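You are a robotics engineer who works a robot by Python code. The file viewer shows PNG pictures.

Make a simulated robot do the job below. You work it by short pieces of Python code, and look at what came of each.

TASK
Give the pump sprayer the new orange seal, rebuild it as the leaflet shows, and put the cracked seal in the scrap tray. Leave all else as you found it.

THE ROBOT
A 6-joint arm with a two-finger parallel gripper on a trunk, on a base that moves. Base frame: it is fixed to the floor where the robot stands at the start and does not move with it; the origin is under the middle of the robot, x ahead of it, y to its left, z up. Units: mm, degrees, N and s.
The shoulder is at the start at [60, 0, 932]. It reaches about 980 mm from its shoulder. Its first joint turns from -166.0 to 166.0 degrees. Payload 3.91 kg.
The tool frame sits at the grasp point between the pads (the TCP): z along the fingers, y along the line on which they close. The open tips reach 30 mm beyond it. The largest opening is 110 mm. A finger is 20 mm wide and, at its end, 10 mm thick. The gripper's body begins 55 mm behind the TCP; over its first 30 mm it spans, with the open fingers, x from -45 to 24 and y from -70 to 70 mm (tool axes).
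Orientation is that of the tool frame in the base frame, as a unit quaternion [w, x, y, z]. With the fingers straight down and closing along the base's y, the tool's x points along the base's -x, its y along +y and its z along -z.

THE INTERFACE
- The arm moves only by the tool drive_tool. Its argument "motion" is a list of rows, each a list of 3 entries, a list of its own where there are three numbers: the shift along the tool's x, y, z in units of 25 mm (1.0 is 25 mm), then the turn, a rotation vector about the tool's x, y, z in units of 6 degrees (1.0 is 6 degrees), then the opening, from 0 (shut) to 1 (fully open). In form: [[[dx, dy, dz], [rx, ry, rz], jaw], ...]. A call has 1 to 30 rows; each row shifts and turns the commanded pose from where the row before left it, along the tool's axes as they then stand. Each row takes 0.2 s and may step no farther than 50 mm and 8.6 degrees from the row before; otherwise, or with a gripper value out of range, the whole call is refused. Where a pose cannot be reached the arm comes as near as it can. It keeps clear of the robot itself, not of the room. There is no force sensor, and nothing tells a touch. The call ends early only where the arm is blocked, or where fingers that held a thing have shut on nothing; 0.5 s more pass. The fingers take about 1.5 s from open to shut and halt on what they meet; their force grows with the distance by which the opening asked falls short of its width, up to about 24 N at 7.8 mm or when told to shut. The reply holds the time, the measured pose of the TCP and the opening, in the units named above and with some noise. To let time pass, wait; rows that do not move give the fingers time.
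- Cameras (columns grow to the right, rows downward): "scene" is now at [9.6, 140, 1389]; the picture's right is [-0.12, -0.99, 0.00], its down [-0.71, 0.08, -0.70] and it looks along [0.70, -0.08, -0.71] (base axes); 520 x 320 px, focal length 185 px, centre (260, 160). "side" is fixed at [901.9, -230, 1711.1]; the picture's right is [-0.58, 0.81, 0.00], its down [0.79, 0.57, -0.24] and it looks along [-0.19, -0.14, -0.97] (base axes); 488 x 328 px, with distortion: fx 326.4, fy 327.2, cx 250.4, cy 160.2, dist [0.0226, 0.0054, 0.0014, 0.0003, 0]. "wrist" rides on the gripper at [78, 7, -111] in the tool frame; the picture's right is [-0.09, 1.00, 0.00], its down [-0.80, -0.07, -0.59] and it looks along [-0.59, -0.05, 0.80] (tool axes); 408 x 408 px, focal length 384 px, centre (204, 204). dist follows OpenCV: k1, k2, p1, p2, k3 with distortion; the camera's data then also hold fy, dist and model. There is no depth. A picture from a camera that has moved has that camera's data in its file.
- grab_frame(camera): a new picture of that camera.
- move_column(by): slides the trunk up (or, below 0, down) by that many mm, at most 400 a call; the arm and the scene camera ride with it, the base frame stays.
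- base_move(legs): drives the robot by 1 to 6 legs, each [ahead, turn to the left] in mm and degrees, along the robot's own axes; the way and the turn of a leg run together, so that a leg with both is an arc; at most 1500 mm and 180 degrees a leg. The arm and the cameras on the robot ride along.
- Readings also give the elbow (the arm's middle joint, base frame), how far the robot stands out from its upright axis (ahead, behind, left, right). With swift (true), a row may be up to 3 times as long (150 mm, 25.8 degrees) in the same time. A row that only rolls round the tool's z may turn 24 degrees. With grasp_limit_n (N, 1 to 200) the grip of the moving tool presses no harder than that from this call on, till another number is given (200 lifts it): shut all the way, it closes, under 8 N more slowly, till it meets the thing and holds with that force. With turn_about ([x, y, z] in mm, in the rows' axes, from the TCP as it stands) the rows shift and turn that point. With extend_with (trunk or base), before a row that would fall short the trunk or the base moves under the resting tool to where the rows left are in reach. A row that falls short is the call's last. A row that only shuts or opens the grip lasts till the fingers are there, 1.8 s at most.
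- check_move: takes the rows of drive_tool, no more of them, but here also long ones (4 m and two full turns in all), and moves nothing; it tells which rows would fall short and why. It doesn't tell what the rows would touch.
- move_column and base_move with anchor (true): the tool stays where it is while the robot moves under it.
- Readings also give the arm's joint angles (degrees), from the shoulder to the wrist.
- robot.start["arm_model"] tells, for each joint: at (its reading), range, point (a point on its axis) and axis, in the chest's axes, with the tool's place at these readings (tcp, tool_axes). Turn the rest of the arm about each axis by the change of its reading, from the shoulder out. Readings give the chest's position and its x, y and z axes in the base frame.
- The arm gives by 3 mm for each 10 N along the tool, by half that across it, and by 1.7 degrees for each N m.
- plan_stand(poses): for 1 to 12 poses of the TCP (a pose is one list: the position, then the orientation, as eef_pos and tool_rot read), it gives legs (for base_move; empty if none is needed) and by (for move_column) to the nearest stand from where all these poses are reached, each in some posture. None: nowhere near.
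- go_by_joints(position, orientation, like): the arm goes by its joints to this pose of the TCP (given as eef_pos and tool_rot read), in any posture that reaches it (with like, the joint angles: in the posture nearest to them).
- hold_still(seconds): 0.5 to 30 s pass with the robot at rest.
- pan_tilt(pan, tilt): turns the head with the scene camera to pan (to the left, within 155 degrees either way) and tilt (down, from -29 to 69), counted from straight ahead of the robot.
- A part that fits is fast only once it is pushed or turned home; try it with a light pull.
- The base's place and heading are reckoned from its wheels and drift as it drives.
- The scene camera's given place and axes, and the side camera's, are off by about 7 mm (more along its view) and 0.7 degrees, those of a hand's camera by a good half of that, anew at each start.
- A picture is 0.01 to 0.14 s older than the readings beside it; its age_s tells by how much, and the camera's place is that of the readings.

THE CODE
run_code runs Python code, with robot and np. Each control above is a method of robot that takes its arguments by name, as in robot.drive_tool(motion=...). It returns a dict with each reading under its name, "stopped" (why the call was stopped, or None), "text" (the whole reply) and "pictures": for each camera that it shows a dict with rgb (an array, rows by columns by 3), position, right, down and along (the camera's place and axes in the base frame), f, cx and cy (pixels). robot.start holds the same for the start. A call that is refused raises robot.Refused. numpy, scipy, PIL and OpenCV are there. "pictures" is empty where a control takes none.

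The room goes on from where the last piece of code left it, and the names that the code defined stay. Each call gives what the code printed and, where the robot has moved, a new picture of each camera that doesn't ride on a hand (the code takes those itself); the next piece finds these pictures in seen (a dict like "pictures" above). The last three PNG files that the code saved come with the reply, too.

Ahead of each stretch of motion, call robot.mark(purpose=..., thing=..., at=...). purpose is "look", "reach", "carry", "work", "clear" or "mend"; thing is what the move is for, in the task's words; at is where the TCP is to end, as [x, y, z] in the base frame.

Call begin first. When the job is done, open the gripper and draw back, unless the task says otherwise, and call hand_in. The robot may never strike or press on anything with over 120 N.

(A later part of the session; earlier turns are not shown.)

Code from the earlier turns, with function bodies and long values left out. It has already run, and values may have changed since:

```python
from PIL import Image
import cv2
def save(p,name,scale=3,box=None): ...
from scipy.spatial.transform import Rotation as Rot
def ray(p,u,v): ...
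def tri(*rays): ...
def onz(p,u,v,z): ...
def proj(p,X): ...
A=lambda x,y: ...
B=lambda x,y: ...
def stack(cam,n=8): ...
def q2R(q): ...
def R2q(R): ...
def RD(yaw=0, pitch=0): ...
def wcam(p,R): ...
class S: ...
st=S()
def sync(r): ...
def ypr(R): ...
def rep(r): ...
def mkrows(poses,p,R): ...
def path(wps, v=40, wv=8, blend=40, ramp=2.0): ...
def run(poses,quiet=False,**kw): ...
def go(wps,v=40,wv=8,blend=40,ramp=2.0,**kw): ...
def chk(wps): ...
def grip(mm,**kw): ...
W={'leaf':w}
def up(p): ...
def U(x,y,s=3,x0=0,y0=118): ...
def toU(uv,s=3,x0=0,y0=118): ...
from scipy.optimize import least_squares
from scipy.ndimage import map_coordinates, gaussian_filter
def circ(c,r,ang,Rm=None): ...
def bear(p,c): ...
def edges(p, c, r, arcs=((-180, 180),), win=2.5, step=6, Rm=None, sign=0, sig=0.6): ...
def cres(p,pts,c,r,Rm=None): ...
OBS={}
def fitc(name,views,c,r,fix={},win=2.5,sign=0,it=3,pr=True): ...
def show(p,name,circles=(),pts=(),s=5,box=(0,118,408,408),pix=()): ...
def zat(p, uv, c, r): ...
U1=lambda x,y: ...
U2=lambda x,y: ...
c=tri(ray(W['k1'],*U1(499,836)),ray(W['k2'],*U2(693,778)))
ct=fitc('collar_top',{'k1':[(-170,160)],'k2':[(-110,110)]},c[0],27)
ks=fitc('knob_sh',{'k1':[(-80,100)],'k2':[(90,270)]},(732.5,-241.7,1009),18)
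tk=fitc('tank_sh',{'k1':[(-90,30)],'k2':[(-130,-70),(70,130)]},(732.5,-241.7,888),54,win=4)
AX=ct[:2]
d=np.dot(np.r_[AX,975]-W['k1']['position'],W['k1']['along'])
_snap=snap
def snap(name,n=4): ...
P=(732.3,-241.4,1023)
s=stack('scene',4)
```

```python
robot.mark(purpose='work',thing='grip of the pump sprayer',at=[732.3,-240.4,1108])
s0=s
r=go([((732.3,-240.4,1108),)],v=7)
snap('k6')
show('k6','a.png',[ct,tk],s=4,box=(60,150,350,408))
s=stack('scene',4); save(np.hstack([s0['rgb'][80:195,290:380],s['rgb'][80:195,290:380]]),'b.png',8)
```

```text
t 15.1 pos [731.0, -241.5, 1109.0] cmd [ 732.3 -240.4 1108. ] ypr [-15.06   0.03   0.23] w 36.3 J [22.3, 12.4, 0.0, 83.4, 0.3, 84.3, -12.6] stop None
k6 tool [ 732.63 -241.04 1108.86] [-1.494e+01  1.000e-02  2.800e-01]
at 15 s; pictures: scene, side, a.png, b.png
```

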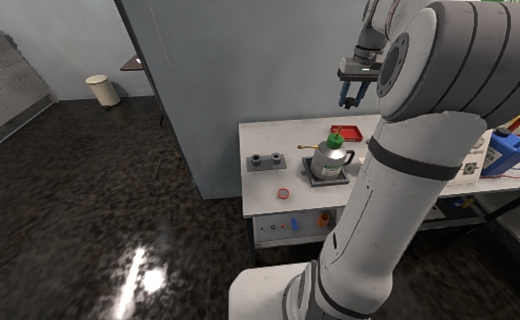

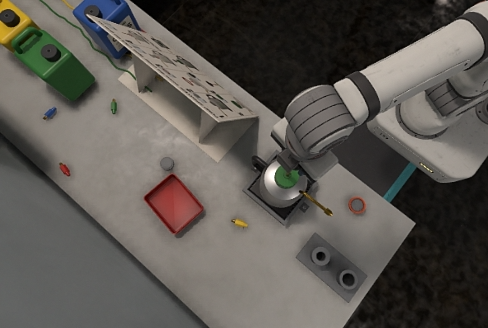

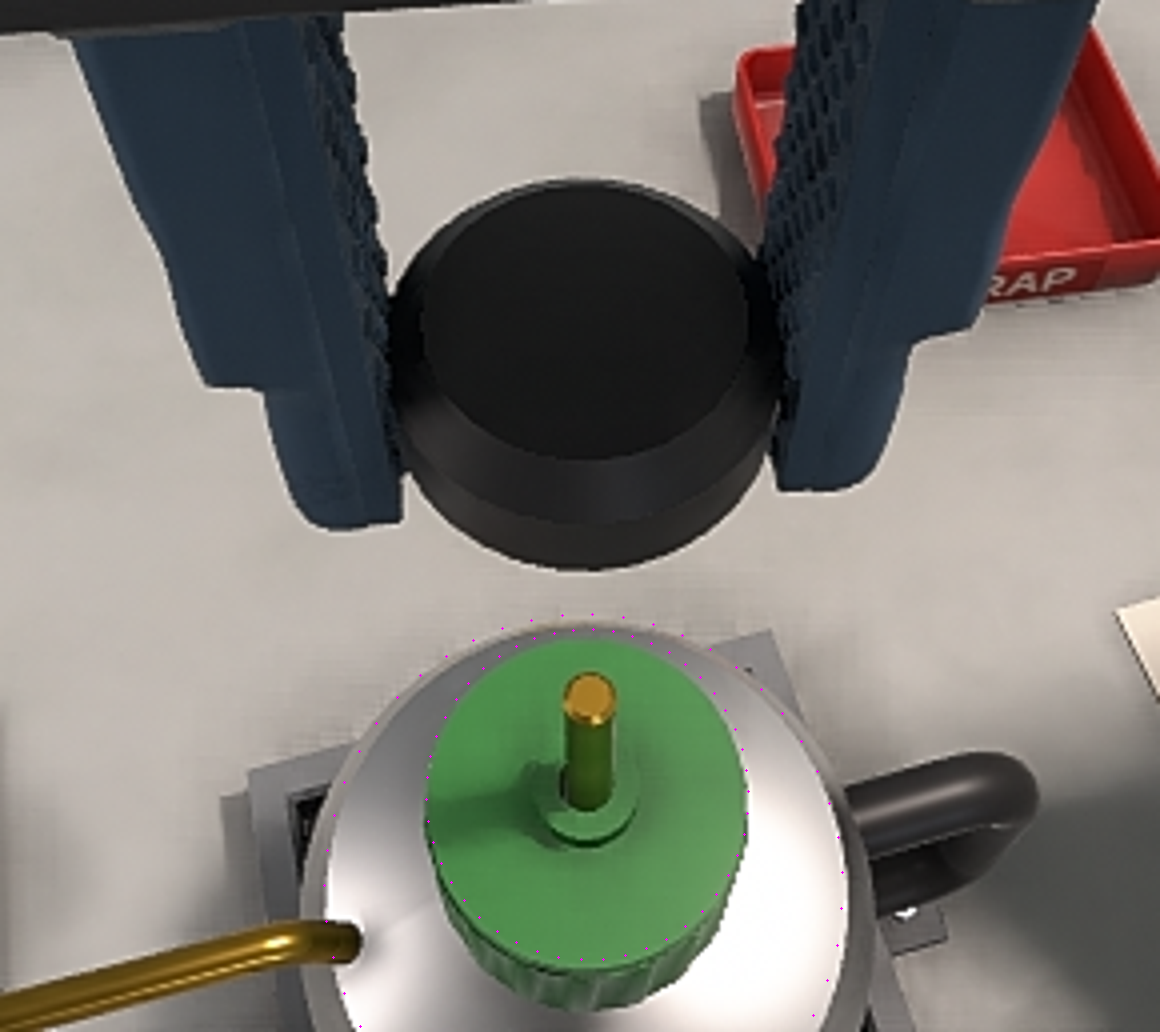

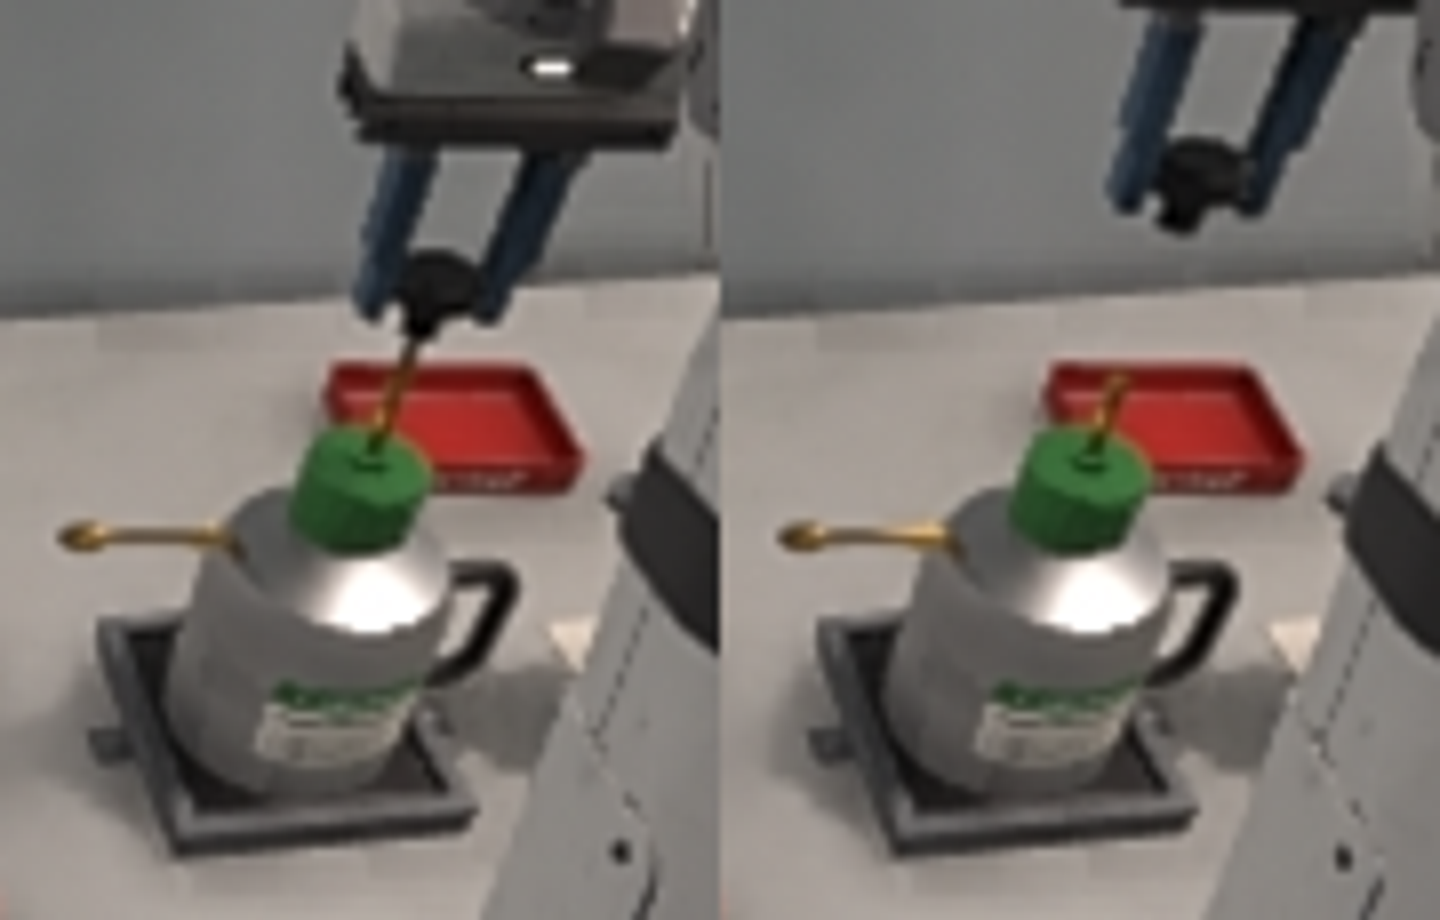

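```python
KN=np.array([915,-180.])
robot.mark(purpose='carry',thing='grip of the pump sprayer',at=[915,-180,799])
chk([((915,-180,1040),RD(-70)),((915,-180,830),RD(-90))])
r=go([((915,-180,1060),RD(-70)),((915,-180,830),RD(-92))],blend=90)
snap('k7')
show('k7','a.png',pts=[(889.1,-302.6,765.7)],s=3)
```

```text
every row is in reach
t 18.5 pos [916.0, -179.2, 832.0] cmd [ 915. -180.  830.] ypr [-9.194e+01  8.000e-02 -8.000e-02] w 36.3 J [9.8, 44.3, 0.0, 76.1, 0.1, 59.8, 76.8] stop None
k7 tool [ 915.9  -179.4   831.96] [-9.186e+01  1.100e-01 -9.000e-02]
at 18 s; pictures: scene, side, a.png
```

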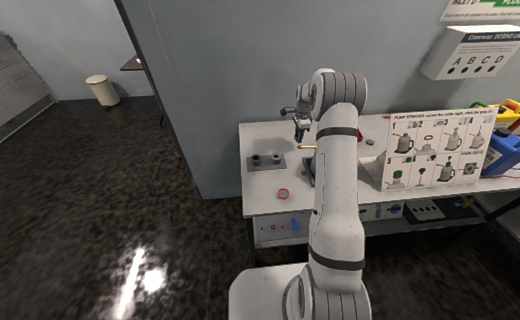

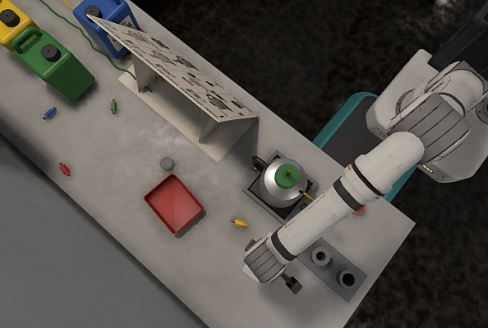

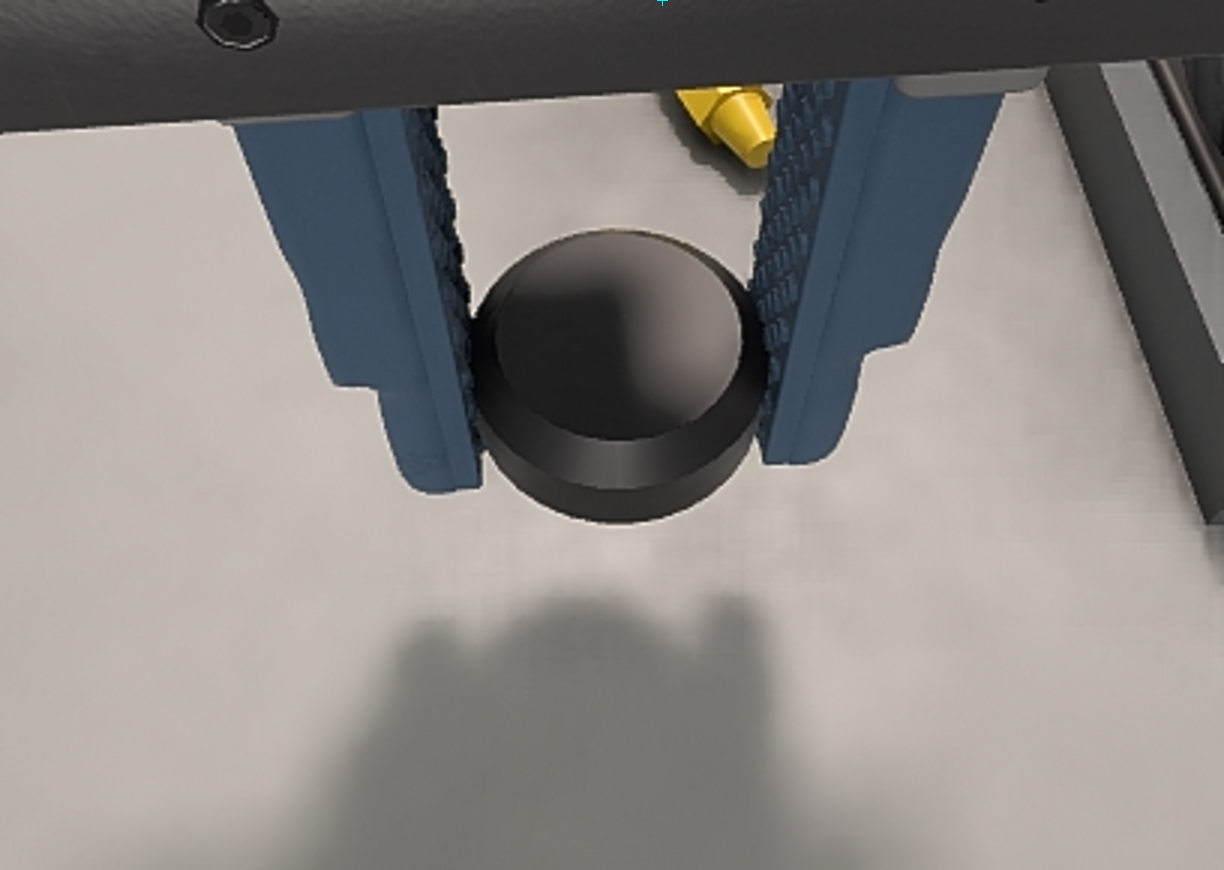

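```python
def xing(r1,r2):
    (o1,d1),(o2,d2)=r1,r2
    t=np.linalg.solve(np.stack([d1[:2],-d2[:2]],1),(o2-o1)[:2]); return (o1+t[0]*d1).round(1),(o2+t[1]*d2).round(1)
U4=lambda x,y:U(x,y,4,60,150)
for k,uv in [('k2',U2(172,752)),('k3',U4(170,665)),('k5',U4(202,715)),('k6',U4(247,772))]:
    print(xing(ray(W[k],*uv),ray(W['k7'],*U(1207,524))))
```

```text
(array([ 808.3, -172.8,  798.4]), array([ 808.3, -172.8,  747. ]))
(array([ 809.2, -172.2,  792.4]), array([ 809.2, -172.2,  748.6]))
(array([ 811.6, -170.8,  784.4]), array([ 811.6, -170.8,  752.6]))
(array([ 809.5, -172.1,  793.5]), array([ 809.5, -172.1,  749.1]))
at 18 s; pictures: none, as the robot has not moved
```

```python
def plane(p,a,b):
    o,d1=ray(p,*a);_,d2=ray(p,*b);n=np.cross(d1,d2);return o,n/np.linalg.norm(n)
def hit(r,pl):
    o,d=r;q,n=pl;return o+d*((q-o)@n)/(d@n)
pl=plane(W['k7'],U(1100,65),U(1224,340))
for k,a,b in [('k2',U2(172,752),U2(1012,532)),('k3',U4(170,665),U4(793,507)),('k5',U4(202,715),U4(779,564)),('k6',U4(247,772),U4(770,631))]:
    Pa=hit(ray(W[k],*a),pl);Pb=hit(ray(W[k],*b),pl); n=np.cross(Pb-Pa,[0,0,1])
    print(k,Pa.round(1),Pb.round(1),[hit(ray(W['k7'],*U(*uv)),(Pa,n)).round(1) for uv in [(1207,524),(1046,85)]])
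```

```text
k2 [ 814.3 -170.9  782.8] [ 802.7 -325.6  778.1] [array([ 814.4, -169.1,  757.3]), array([ 806.7, -272.6,  758.7])]
k3 [ 813.8 -170.9  782. ] [ 802.4 -327.   777.7] [array([ 813.9, -169.4,  756.4]), array([ 806.3, -273.1,  758.1])]
k5 [ 813.  -170.4  780.8] [ 801.9 -326.4  776.9] [array([ 813. , -169.9,  755. ]), array([ 805.6, -274.1,  757. ])]
k6 [ 813.6 -170.9  781.8] [ 802.1 -326.4  777.2] [array([ 813.7, -169.5,  756.1]), array([ 806. , -273.5,  757.7])]
at 18 s; pictures: none, as the robot has not moved
```

```python
r=go([((915,-180,803),None,None,16),((915,-180,795),None,None,4)],blend=0)
snap('k8'); show('k8','a.png',s=3)
```

```text
t 19.9 pos [916.3, -179.2, 797.5] cmd [ 915. -180.  795.] ypr [-91.78  -0.    -0.16] w 36.3 J [9.8, 46.8, 0.0, 77.1, 0.1, 56.2, 76.8] stop None
k8 tool [ 916.07 -180.02  796.79] [-9.174e+01  1.600e-01 -8.000e-02]
at 20 s; pictures: scene, side, a.png
```

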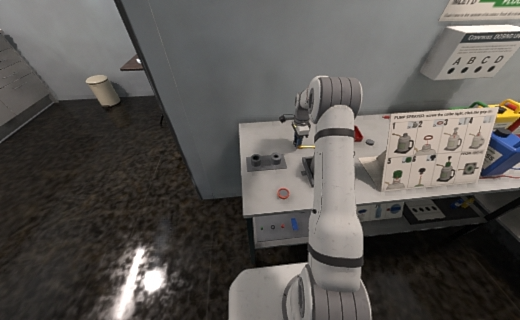

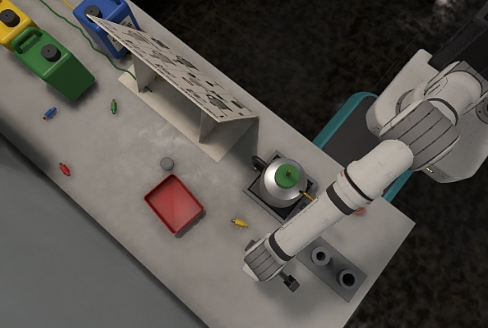

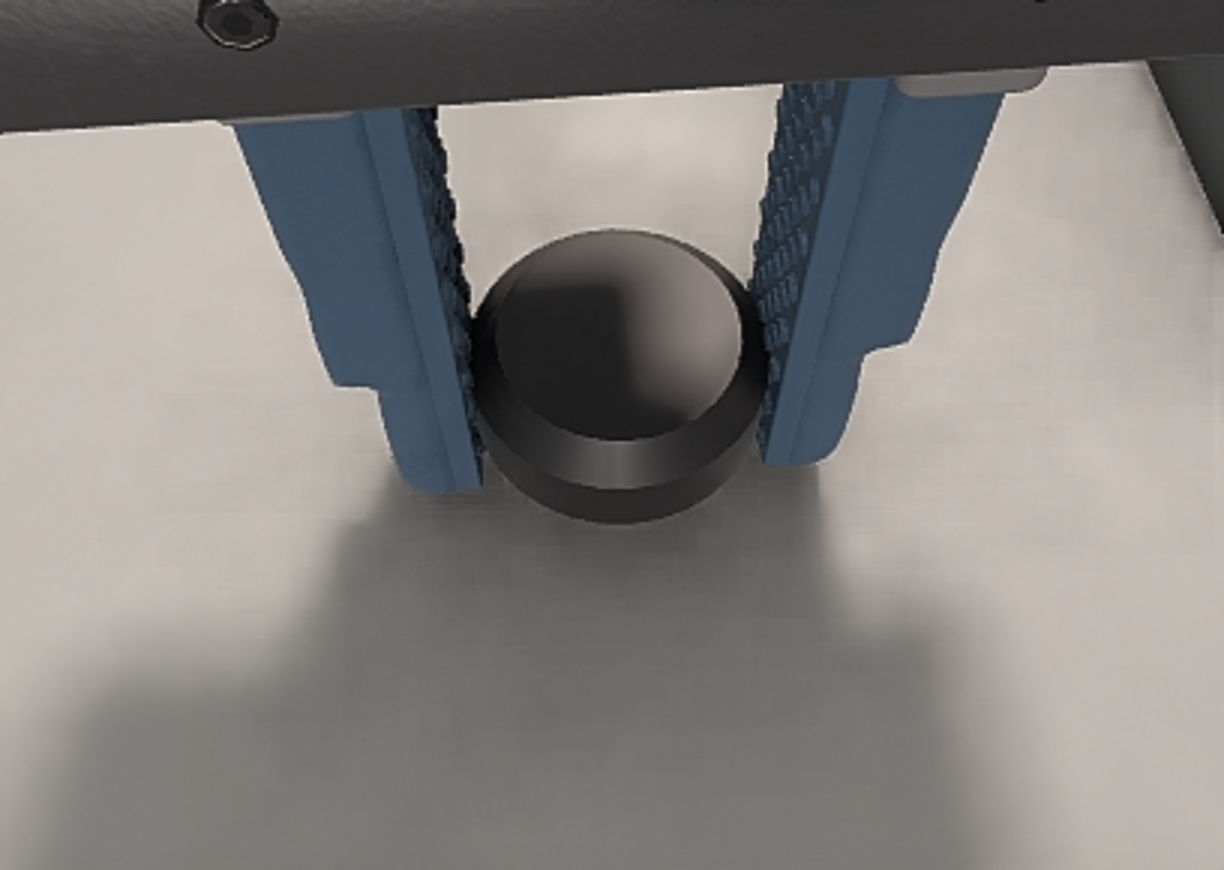

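```python
r=go([((915,-180,793),)],v=2,ramp=0)
snap('k9')
robot.mark(purpose='clear',thing='grip of the pump sprayer',at=[915,-180,850])
r=grip(56)
snap('k10')
save(np.vstack([up(W[k])[130:310,100:] for k in ('k8','k9','k10')]),'a.png',3)
```

```text
t 20.3 pos [916.2, -179.2, 797.5] cmd [ 915. -180.  793.] ypr [-91.78   0.     0.  ] w 36.3 J [9.8, 46.8, 0.0, 77.2, 0.1, 56.1, 76.8] stop None
k9 tool [ 916.05 -179.74  796.77] [-9.182e+01  1.000e-01 -4.000e-02]
t 21.1 pos [915.7, -180.8, 792.9] cmd [ 915. -180.  793.] ypr [-91.78   0.16   0.16] w 56.2 J [9.8, 46.9, 0.0, 77.6, 0.1, 55.4, 76.7] stop None
k10 tool [ 916.05 -180.78  793.84] [-9.172e+01  4.000e-02  5.000e-02]
at 21 s; pictures: scene, side, a.png
```

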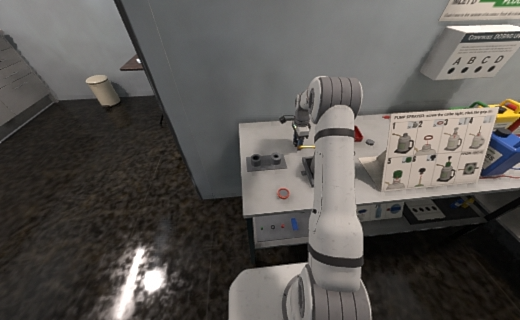

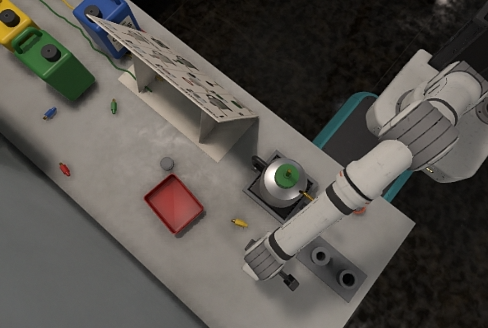

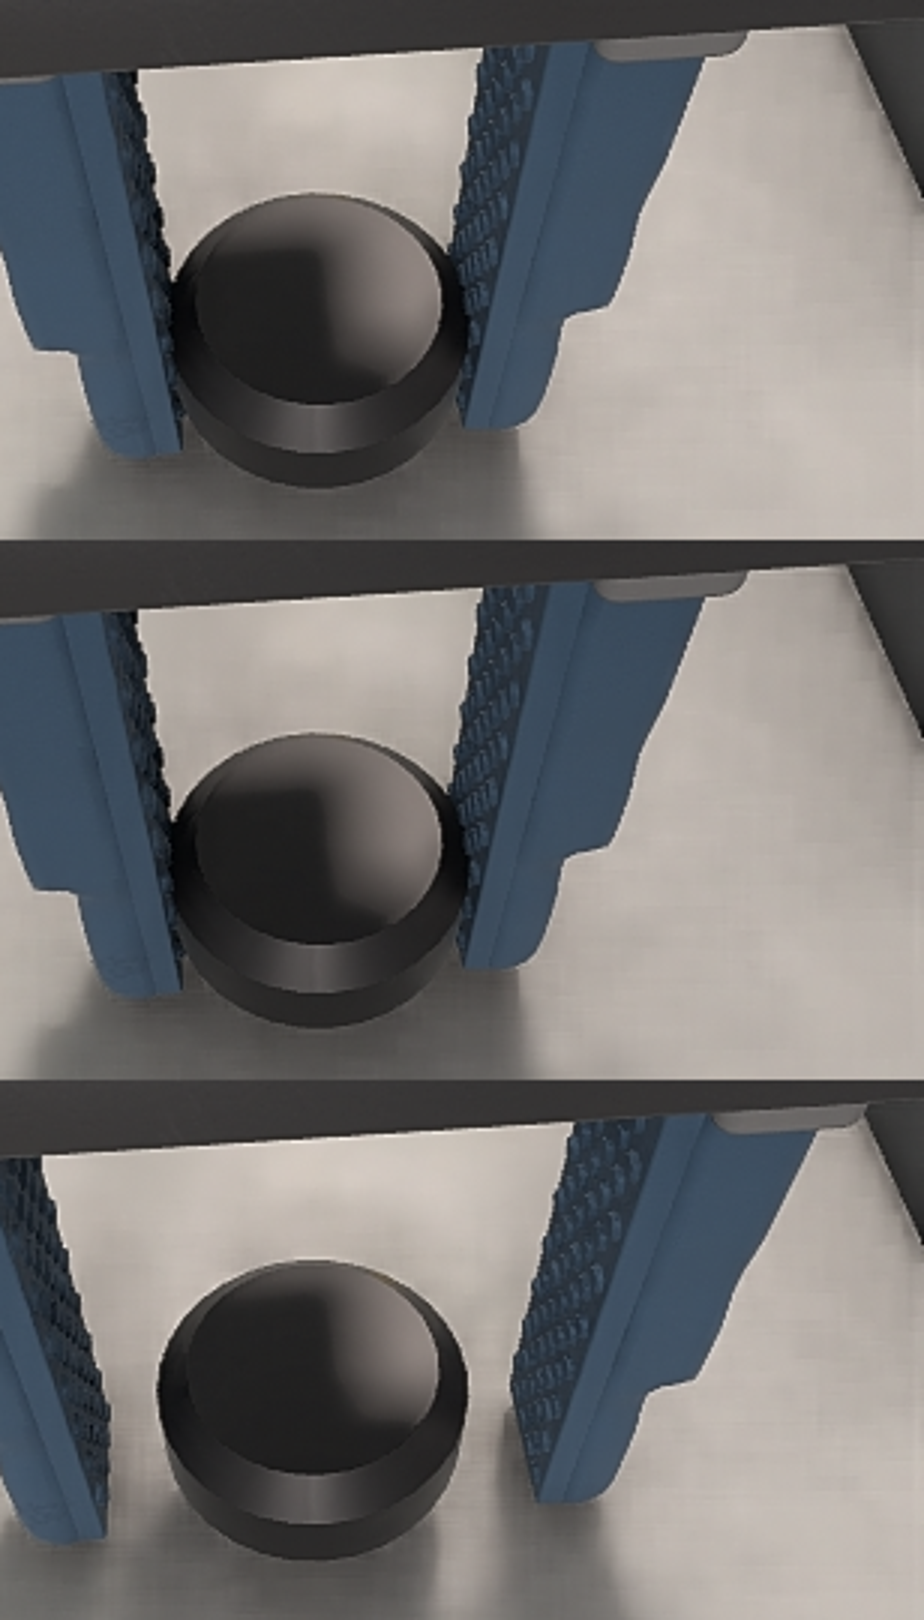

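```python
print('rod top',zat(W['k6'],U4(589,697),(732.3,-242),0))
robot.mark(purpose='reach',thing='collar of the pump sprayer',at=[732,-241.5,954])
chk([((915,-180,900),RD(-92)),((890,-188,1060),RD(-130)),((732,-241.5,1060),RD(-180)),((732,-241.5,990),RD(-193))])
r=go([((915,-180,860),RD(-92),60),((890,-188,1070),RD(-137),76),((732,-241.5,1070),RD(-178),76),((732,-241.5,988),RD(-193),76)],blend=50)
snap('c1'); show('c1','a.png',[ct,tk],s=3)
```

```text
rod top 992.8
every row is in reach
t 24.8 pos [731.2, -242.3, 989.2] cmd [ 732.  -241.5  988. ] ypr [ 1.6703e+02  1.0000e-01 -1.3000e-01] w 76.3 J [22.3, 15.0, 0.0, 98.8, 0.1, 66.1, 165.5] stop None
c1 tool [ 732.09 -241.44  987.26] [ 1.6698e+02  1.8000e-01 -3.0000e-02]
at 25 s; pictures: scene, side, a.png
```

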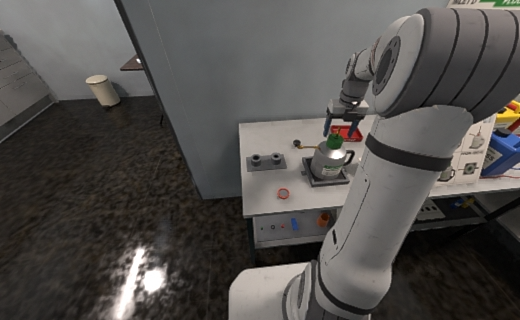

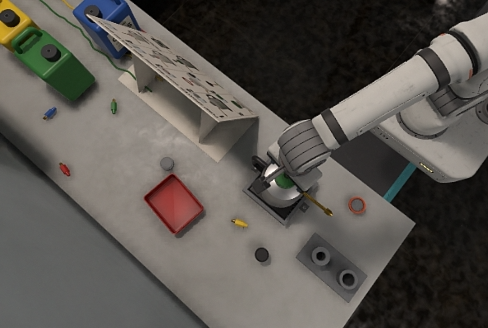

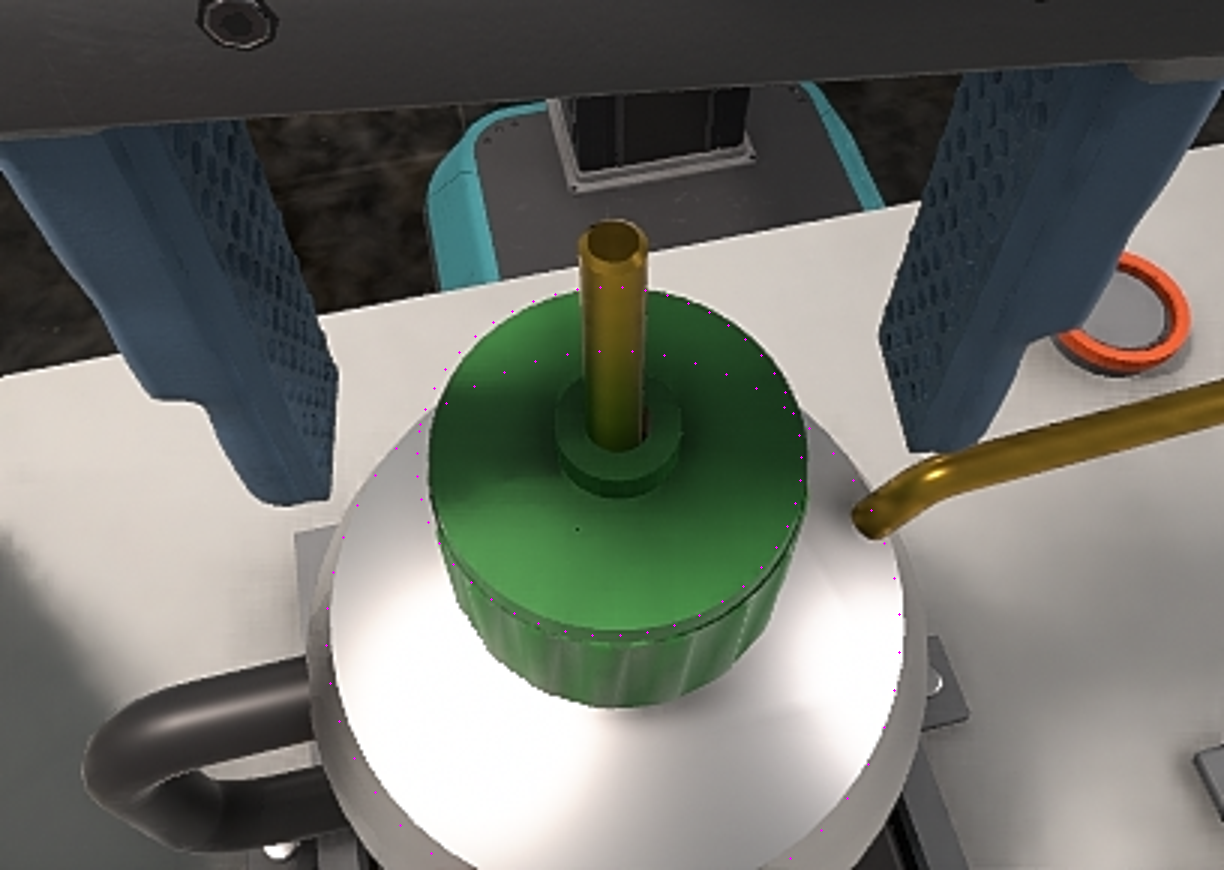

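```python
# per-view edge points for the collar top and the tank shoulder
arcs_ct={'k1':[(-170,160)],'k2':[(-110,110)],'k3':[(-120,120)],'k5':[(-135,135)],'k6':[(-180,180)],'c1':[(-160,160)]}
arcs_tk={'k1':[(-120,30)],'k2':[(-120,-60),(60,120)],'k3':[(-120,-50),(50,120)],'k5':[(-120,-60),(60,120)],'k6':[(-120,-70),(70,120)],'c1':[(-120,-40),(40,105)]}
for k in arcs_ct:
    a=fitc('collar_top',{k:arcs_ct[k]},(732,-241.5,946.5),27.5,fix={'z':946.5},win=4,pr=False)
    b=fitc('tank_sh',{k:arcs_tk[k]},(732,-241.5,890),52,fix={'z':890},win=3.5,sign=-1,pr=False); print(k,a.round(2),b.round(2))
save(up(W['c1']),'a.png',10,(80,225,140,295)); save(up(W['c1']),'b.png',10,(280,210,340,280))
show('c1','c.png',pix=[OBS['collar_top','c1'],OBS['tank_sh','c1']],s=5,box=(90,180,320,408))
```

```text
k1 [ 733.86 -242.15  946.5    27.69] [ 735.03 -241.98  890.     52.81]
k2 [ 731.36 -240.94  946.5    27.79] [ 732.55 -241.48  890.     52.55]
k3 [ 732.08 -242.09  946.5    27.96] [ 732.01 -242.27  890.     52.94]
k5 [ 730.46 -241.77  946.5    27.79] [ 730.56 -241.97  890.     52.67]
k6 [ 731.35 -241.49  946.5    27.69] [ 731.58 -241.94  890.     52.58]
c1 [ 732.41 -240.7   946.5    27.71] [ 732.33 -240.52  890.     52.74]
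at 25 s; pictures: a.png, b.png, c.png
```

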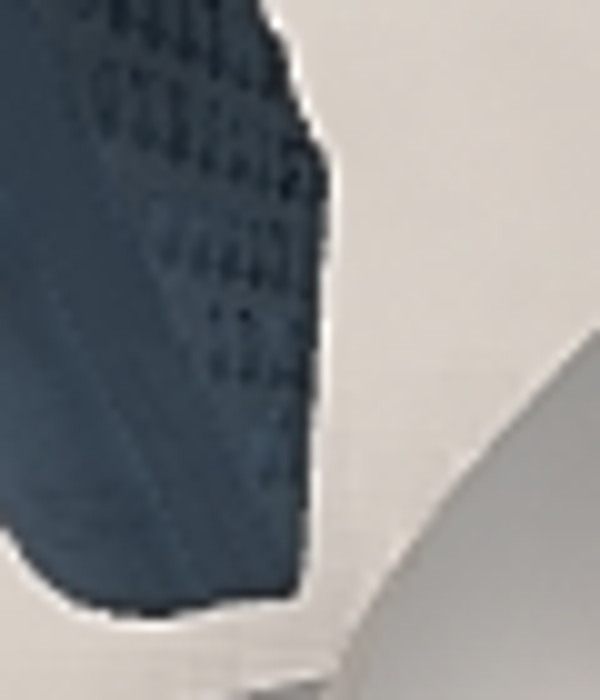

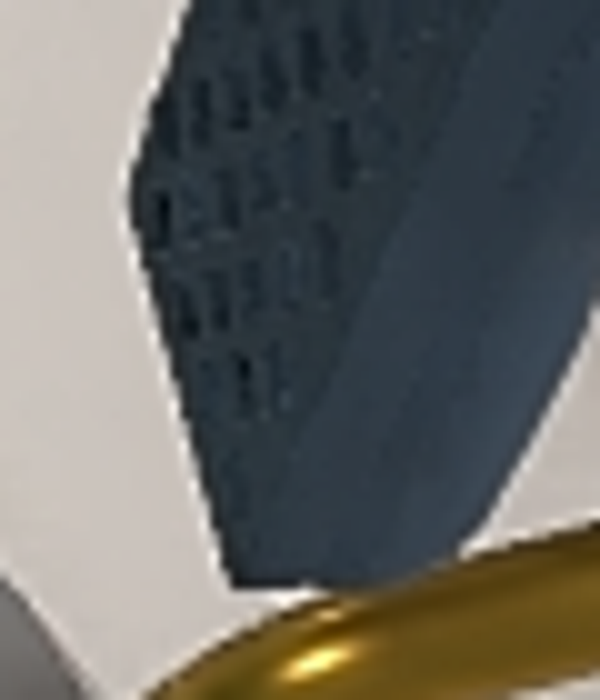

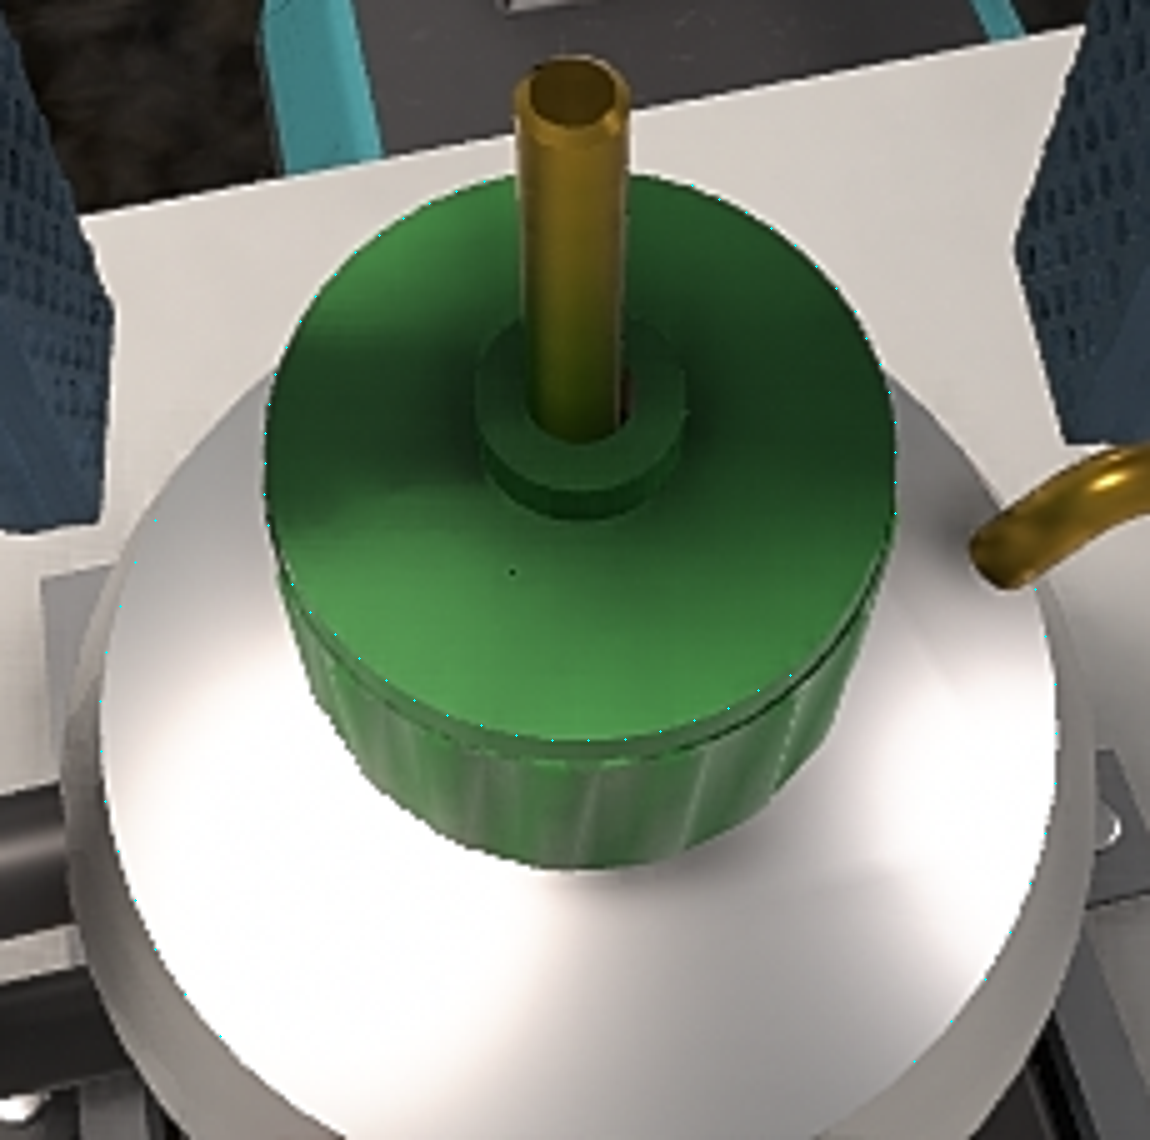

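```python
AX=np.array([731.9,-241.0])
r=go([((*AX,952),None,68)],v=18)
snap('c2')
r=grip(0)
snap('c3')
save(np.vstack([up(W[k])[130:400,60:350] for k in ('c2','c3')]),'a.png',3)
```

```text
t 25.9 pos [731.1, -242.0, 952.0] cmd [ 731.9 -241.   952. ] ypr [ 1.6703e+02  1.0000e-01 -1.3000e-01] w 68.8 J [22.2, 16.9, 0.0, 102.0, 0.1, 61.1, 165.4] stop None
c2 tool [ 733.06 -240.23  952.88] [ 1.6707e+02  1.7000e-01 -1.0000e-01]
t 27.3 pos [731.1, -241.9, 952.0] cmd [ 731.9 -241.   952. ] ypr [ 1.6714e+02  1.0000e-01 -1.3000e-01] w 54.2 J [22.3, 16.9, 0.0, 102.0, 0.1, 61.1, 165.4] stop None
c3 tool [ 733.08 -240.23  952.85] [ 1.6708e+02  1.9000e-01 -6.0000e-02]
at 27 s; pictures: scene, side, a.png
```

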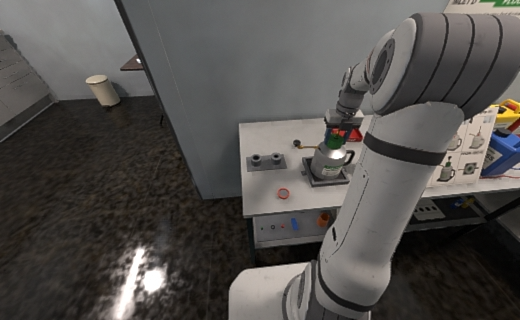

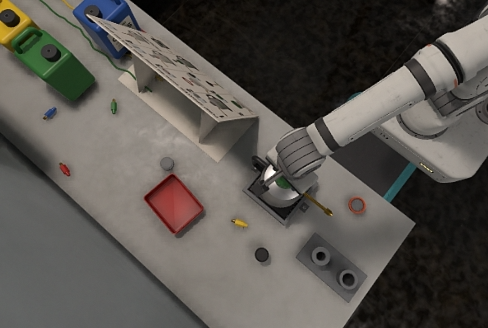

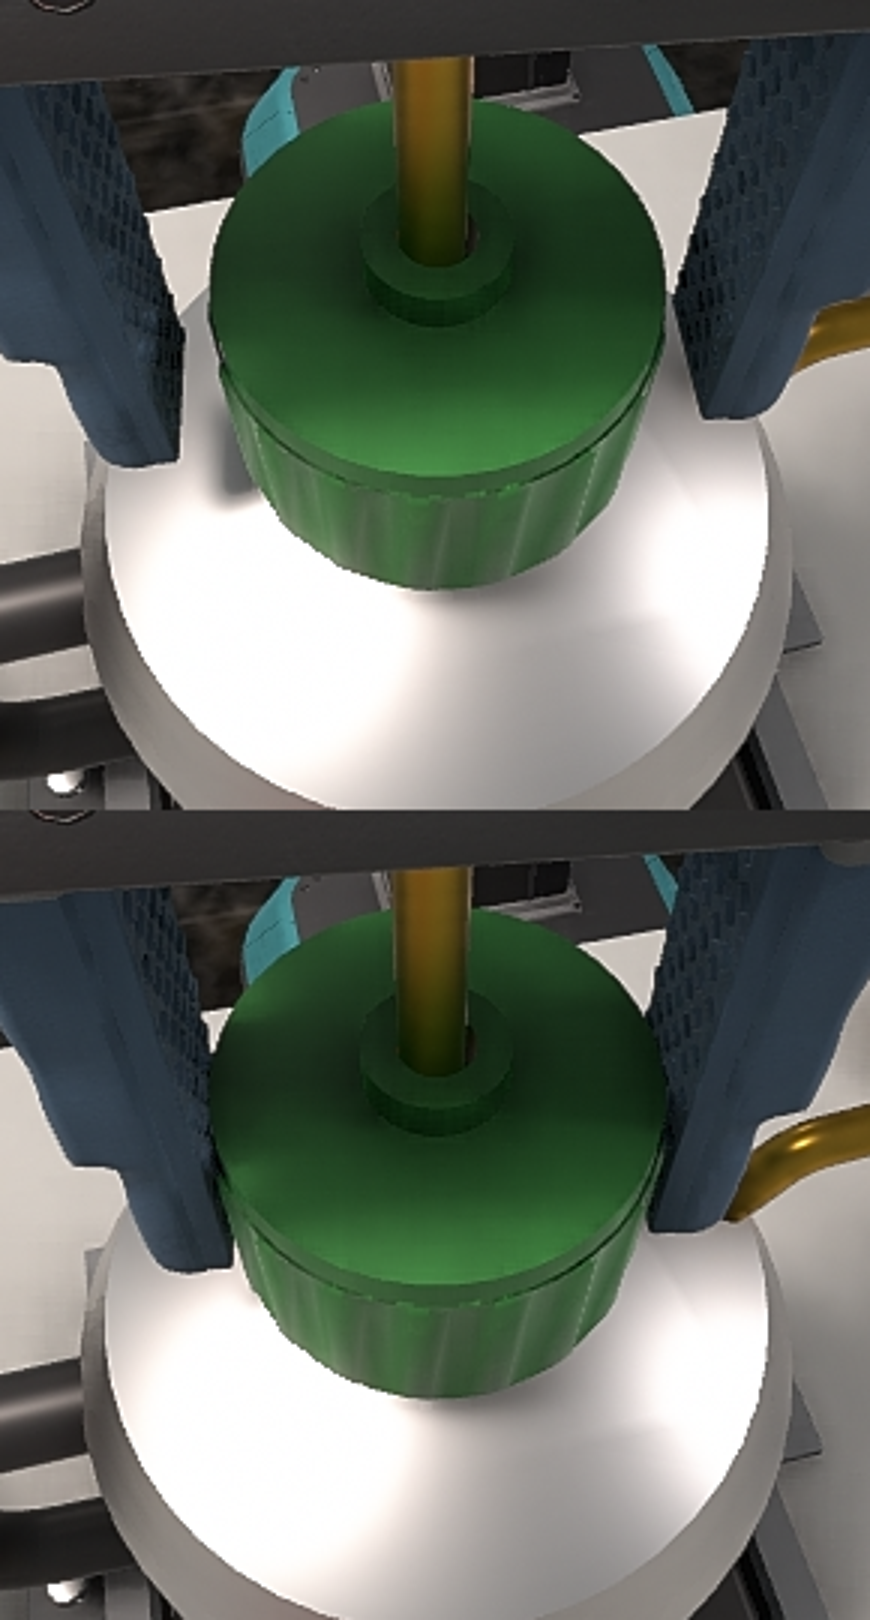

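```python
st.yaw=-193.
def twist(dyaw,dz=0,step=15,xy=None,**kw):
    n=int(np.ceil(abs(dyaw)/step))+1
    k=np.arange(n)+.5; sp=np.minimum(1,np.minimum(k+.3,n-k+.3)/1.7); f=np.cumsum(sp)/sp.sum()
    d=np.array([0,0,dz],float)
    if xy is not None: d[:2]=np.array(xy)-st.p[:2]
    poses=[(st.p+d*x,st.R*Rot.from_euler('z',-dyaw*x,degrees=True),st.j) for x in f]
    return run(poses,**kw)
robot.mark(purpose='work',thing='collar of the pump sprayer',at=[*AX,956])
try:
    r=twist(90,1.0,step=12)
except robot.Refused as e: print('refused',e)
snap('c4')
save(np.vstack([up(W[k])[130:400,20:390] for k in ('c3','c4')]),'a.png',3)
```

```text
t 29.5 pos [731.2, -240.6, 953.7] cmd [ 731.9 -241.   953. ] ypr [-1.0291e+02  9.0000e-02  7.0000e-02] w 54.2 J [22.2, 16.8, 0.0, 101.9, 0.1, 61.3, 75.4] stop None
c4 tool [ 733.17 -238.9   953.11] [-1.0282e+02  1.4000e-01  2.0000e-02]
at 29 s; pictures: scene, side, a.png
```

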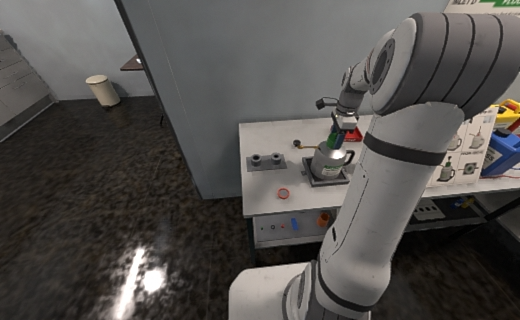

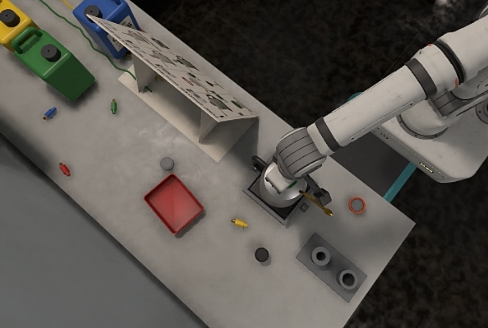

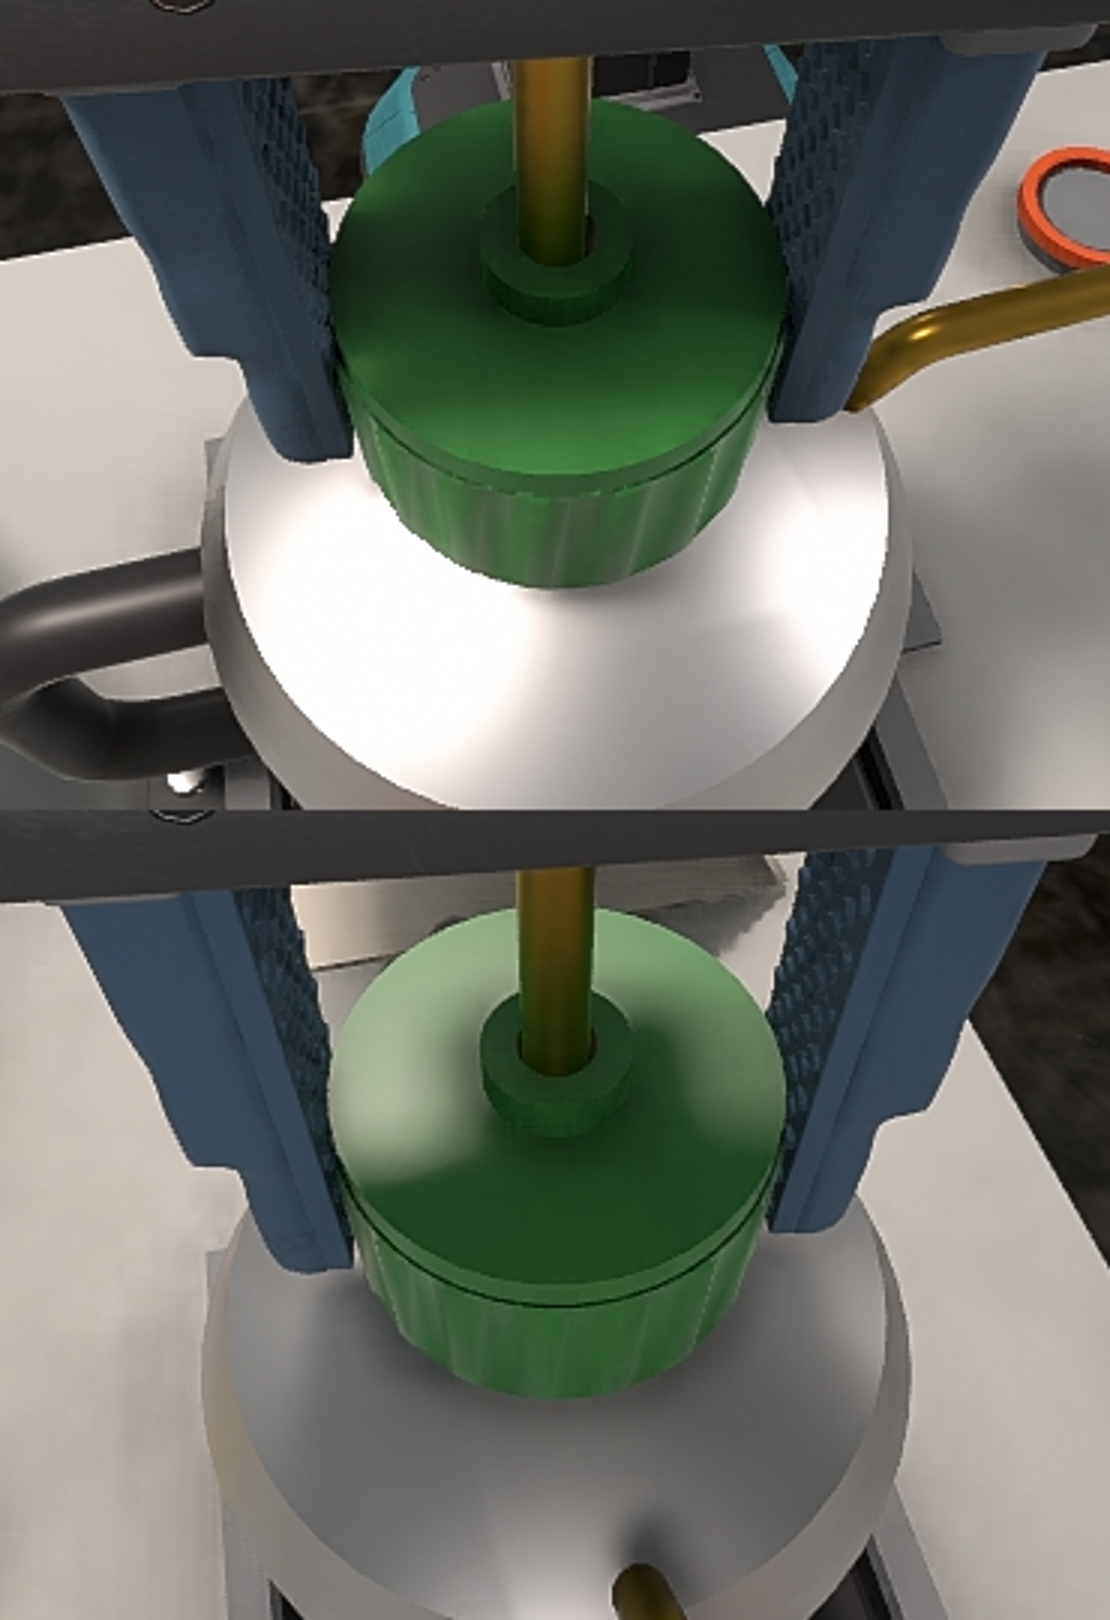

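```python
r=twist(242,4.0,step=16)
snap('c5')
save(np.vstack([up(W[k])[130:400,20:390] for k in ('c3','c5')]),'a.png',3)
def rel(k,name,arcs,c,r,sign=0,win=4,fix=None):
    # circle of known radius, returned in the tool frame too
    x=fitc(name,{k:arcs},c,r,fix=fix or {'r':r},win=win,sign=sign,pr=False); t=W[k]['R'].inv().apply(x[:3]-W[k]['p'])
    print(k,name,'world',x.round(2),'tool',t.round(2),'n',len(OBS[name,k])); return x,t
for k in ('c2','c3','c4','c5'):
    rel(k,'collar_top',[(-160,-110),(-60,60),(110,160)],W[k]['p']+[0,0,-6],27.75)
    rel(k,'tank_sh',[(-100,-50),(50,100)] if k=='c4' else [(-100,100)],(*W[k]['p'][:2],890),52.7,sign=0 if k=='c4' else -1)
```

```text
t 33.2 pos [732.4, -241.5, 956.7] cmd [ 731.9 -241.   957. ] ypr [ 1.3925e+02  7.0000e-02 -1.5000e-01] w 54.2 J [22.2, 16.5, 0.0, 101.8, 0.1, 61.5, -166.6] stop None
c5 tool [ 734.01 -240.25  956.21] [ 1.3919e+02  1.4000e-01 -3.0000e-02]
c2 collar_top world [ 735.43 -240.65  950.71   27.75] tool [ 2.39 -0.12  2.18] n 29
c2 tank_sh world [ 732.44 -239.25  891.95   52.7 ] tool [-1.01 -0.71 60.93] n 31
c3 collar_top world [ 735.43 -240.62  950.79   27.75] tool [ 2.37 -0.14  2.07] n 26
c3 tank_sh world [ 732.33 -239.33  891.74   52.7 ] tool [-1.13 -0.64 61.1 ] n 33
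c4 collar_top world [ 733.53 -236.54  951.17   27.75] tool [ 2.38 -0.17  1.95] n 32
c4 tank_sh world [ 732.3  -239.79  891.12   52.7 ] tool [-1.2  -0.67 61.99] n 14
c5 collar_top world [ 736.05 -241.88  954.56   27.75] tool [ 2.6  -0.1   1.66] n 28
c5 tank_sh world [ 733.72 -239.13  891.14   52.7 ] tool [-1.12 -0.63 65.06] n 28
at 33 s; pictures: scene, side, a.png
```

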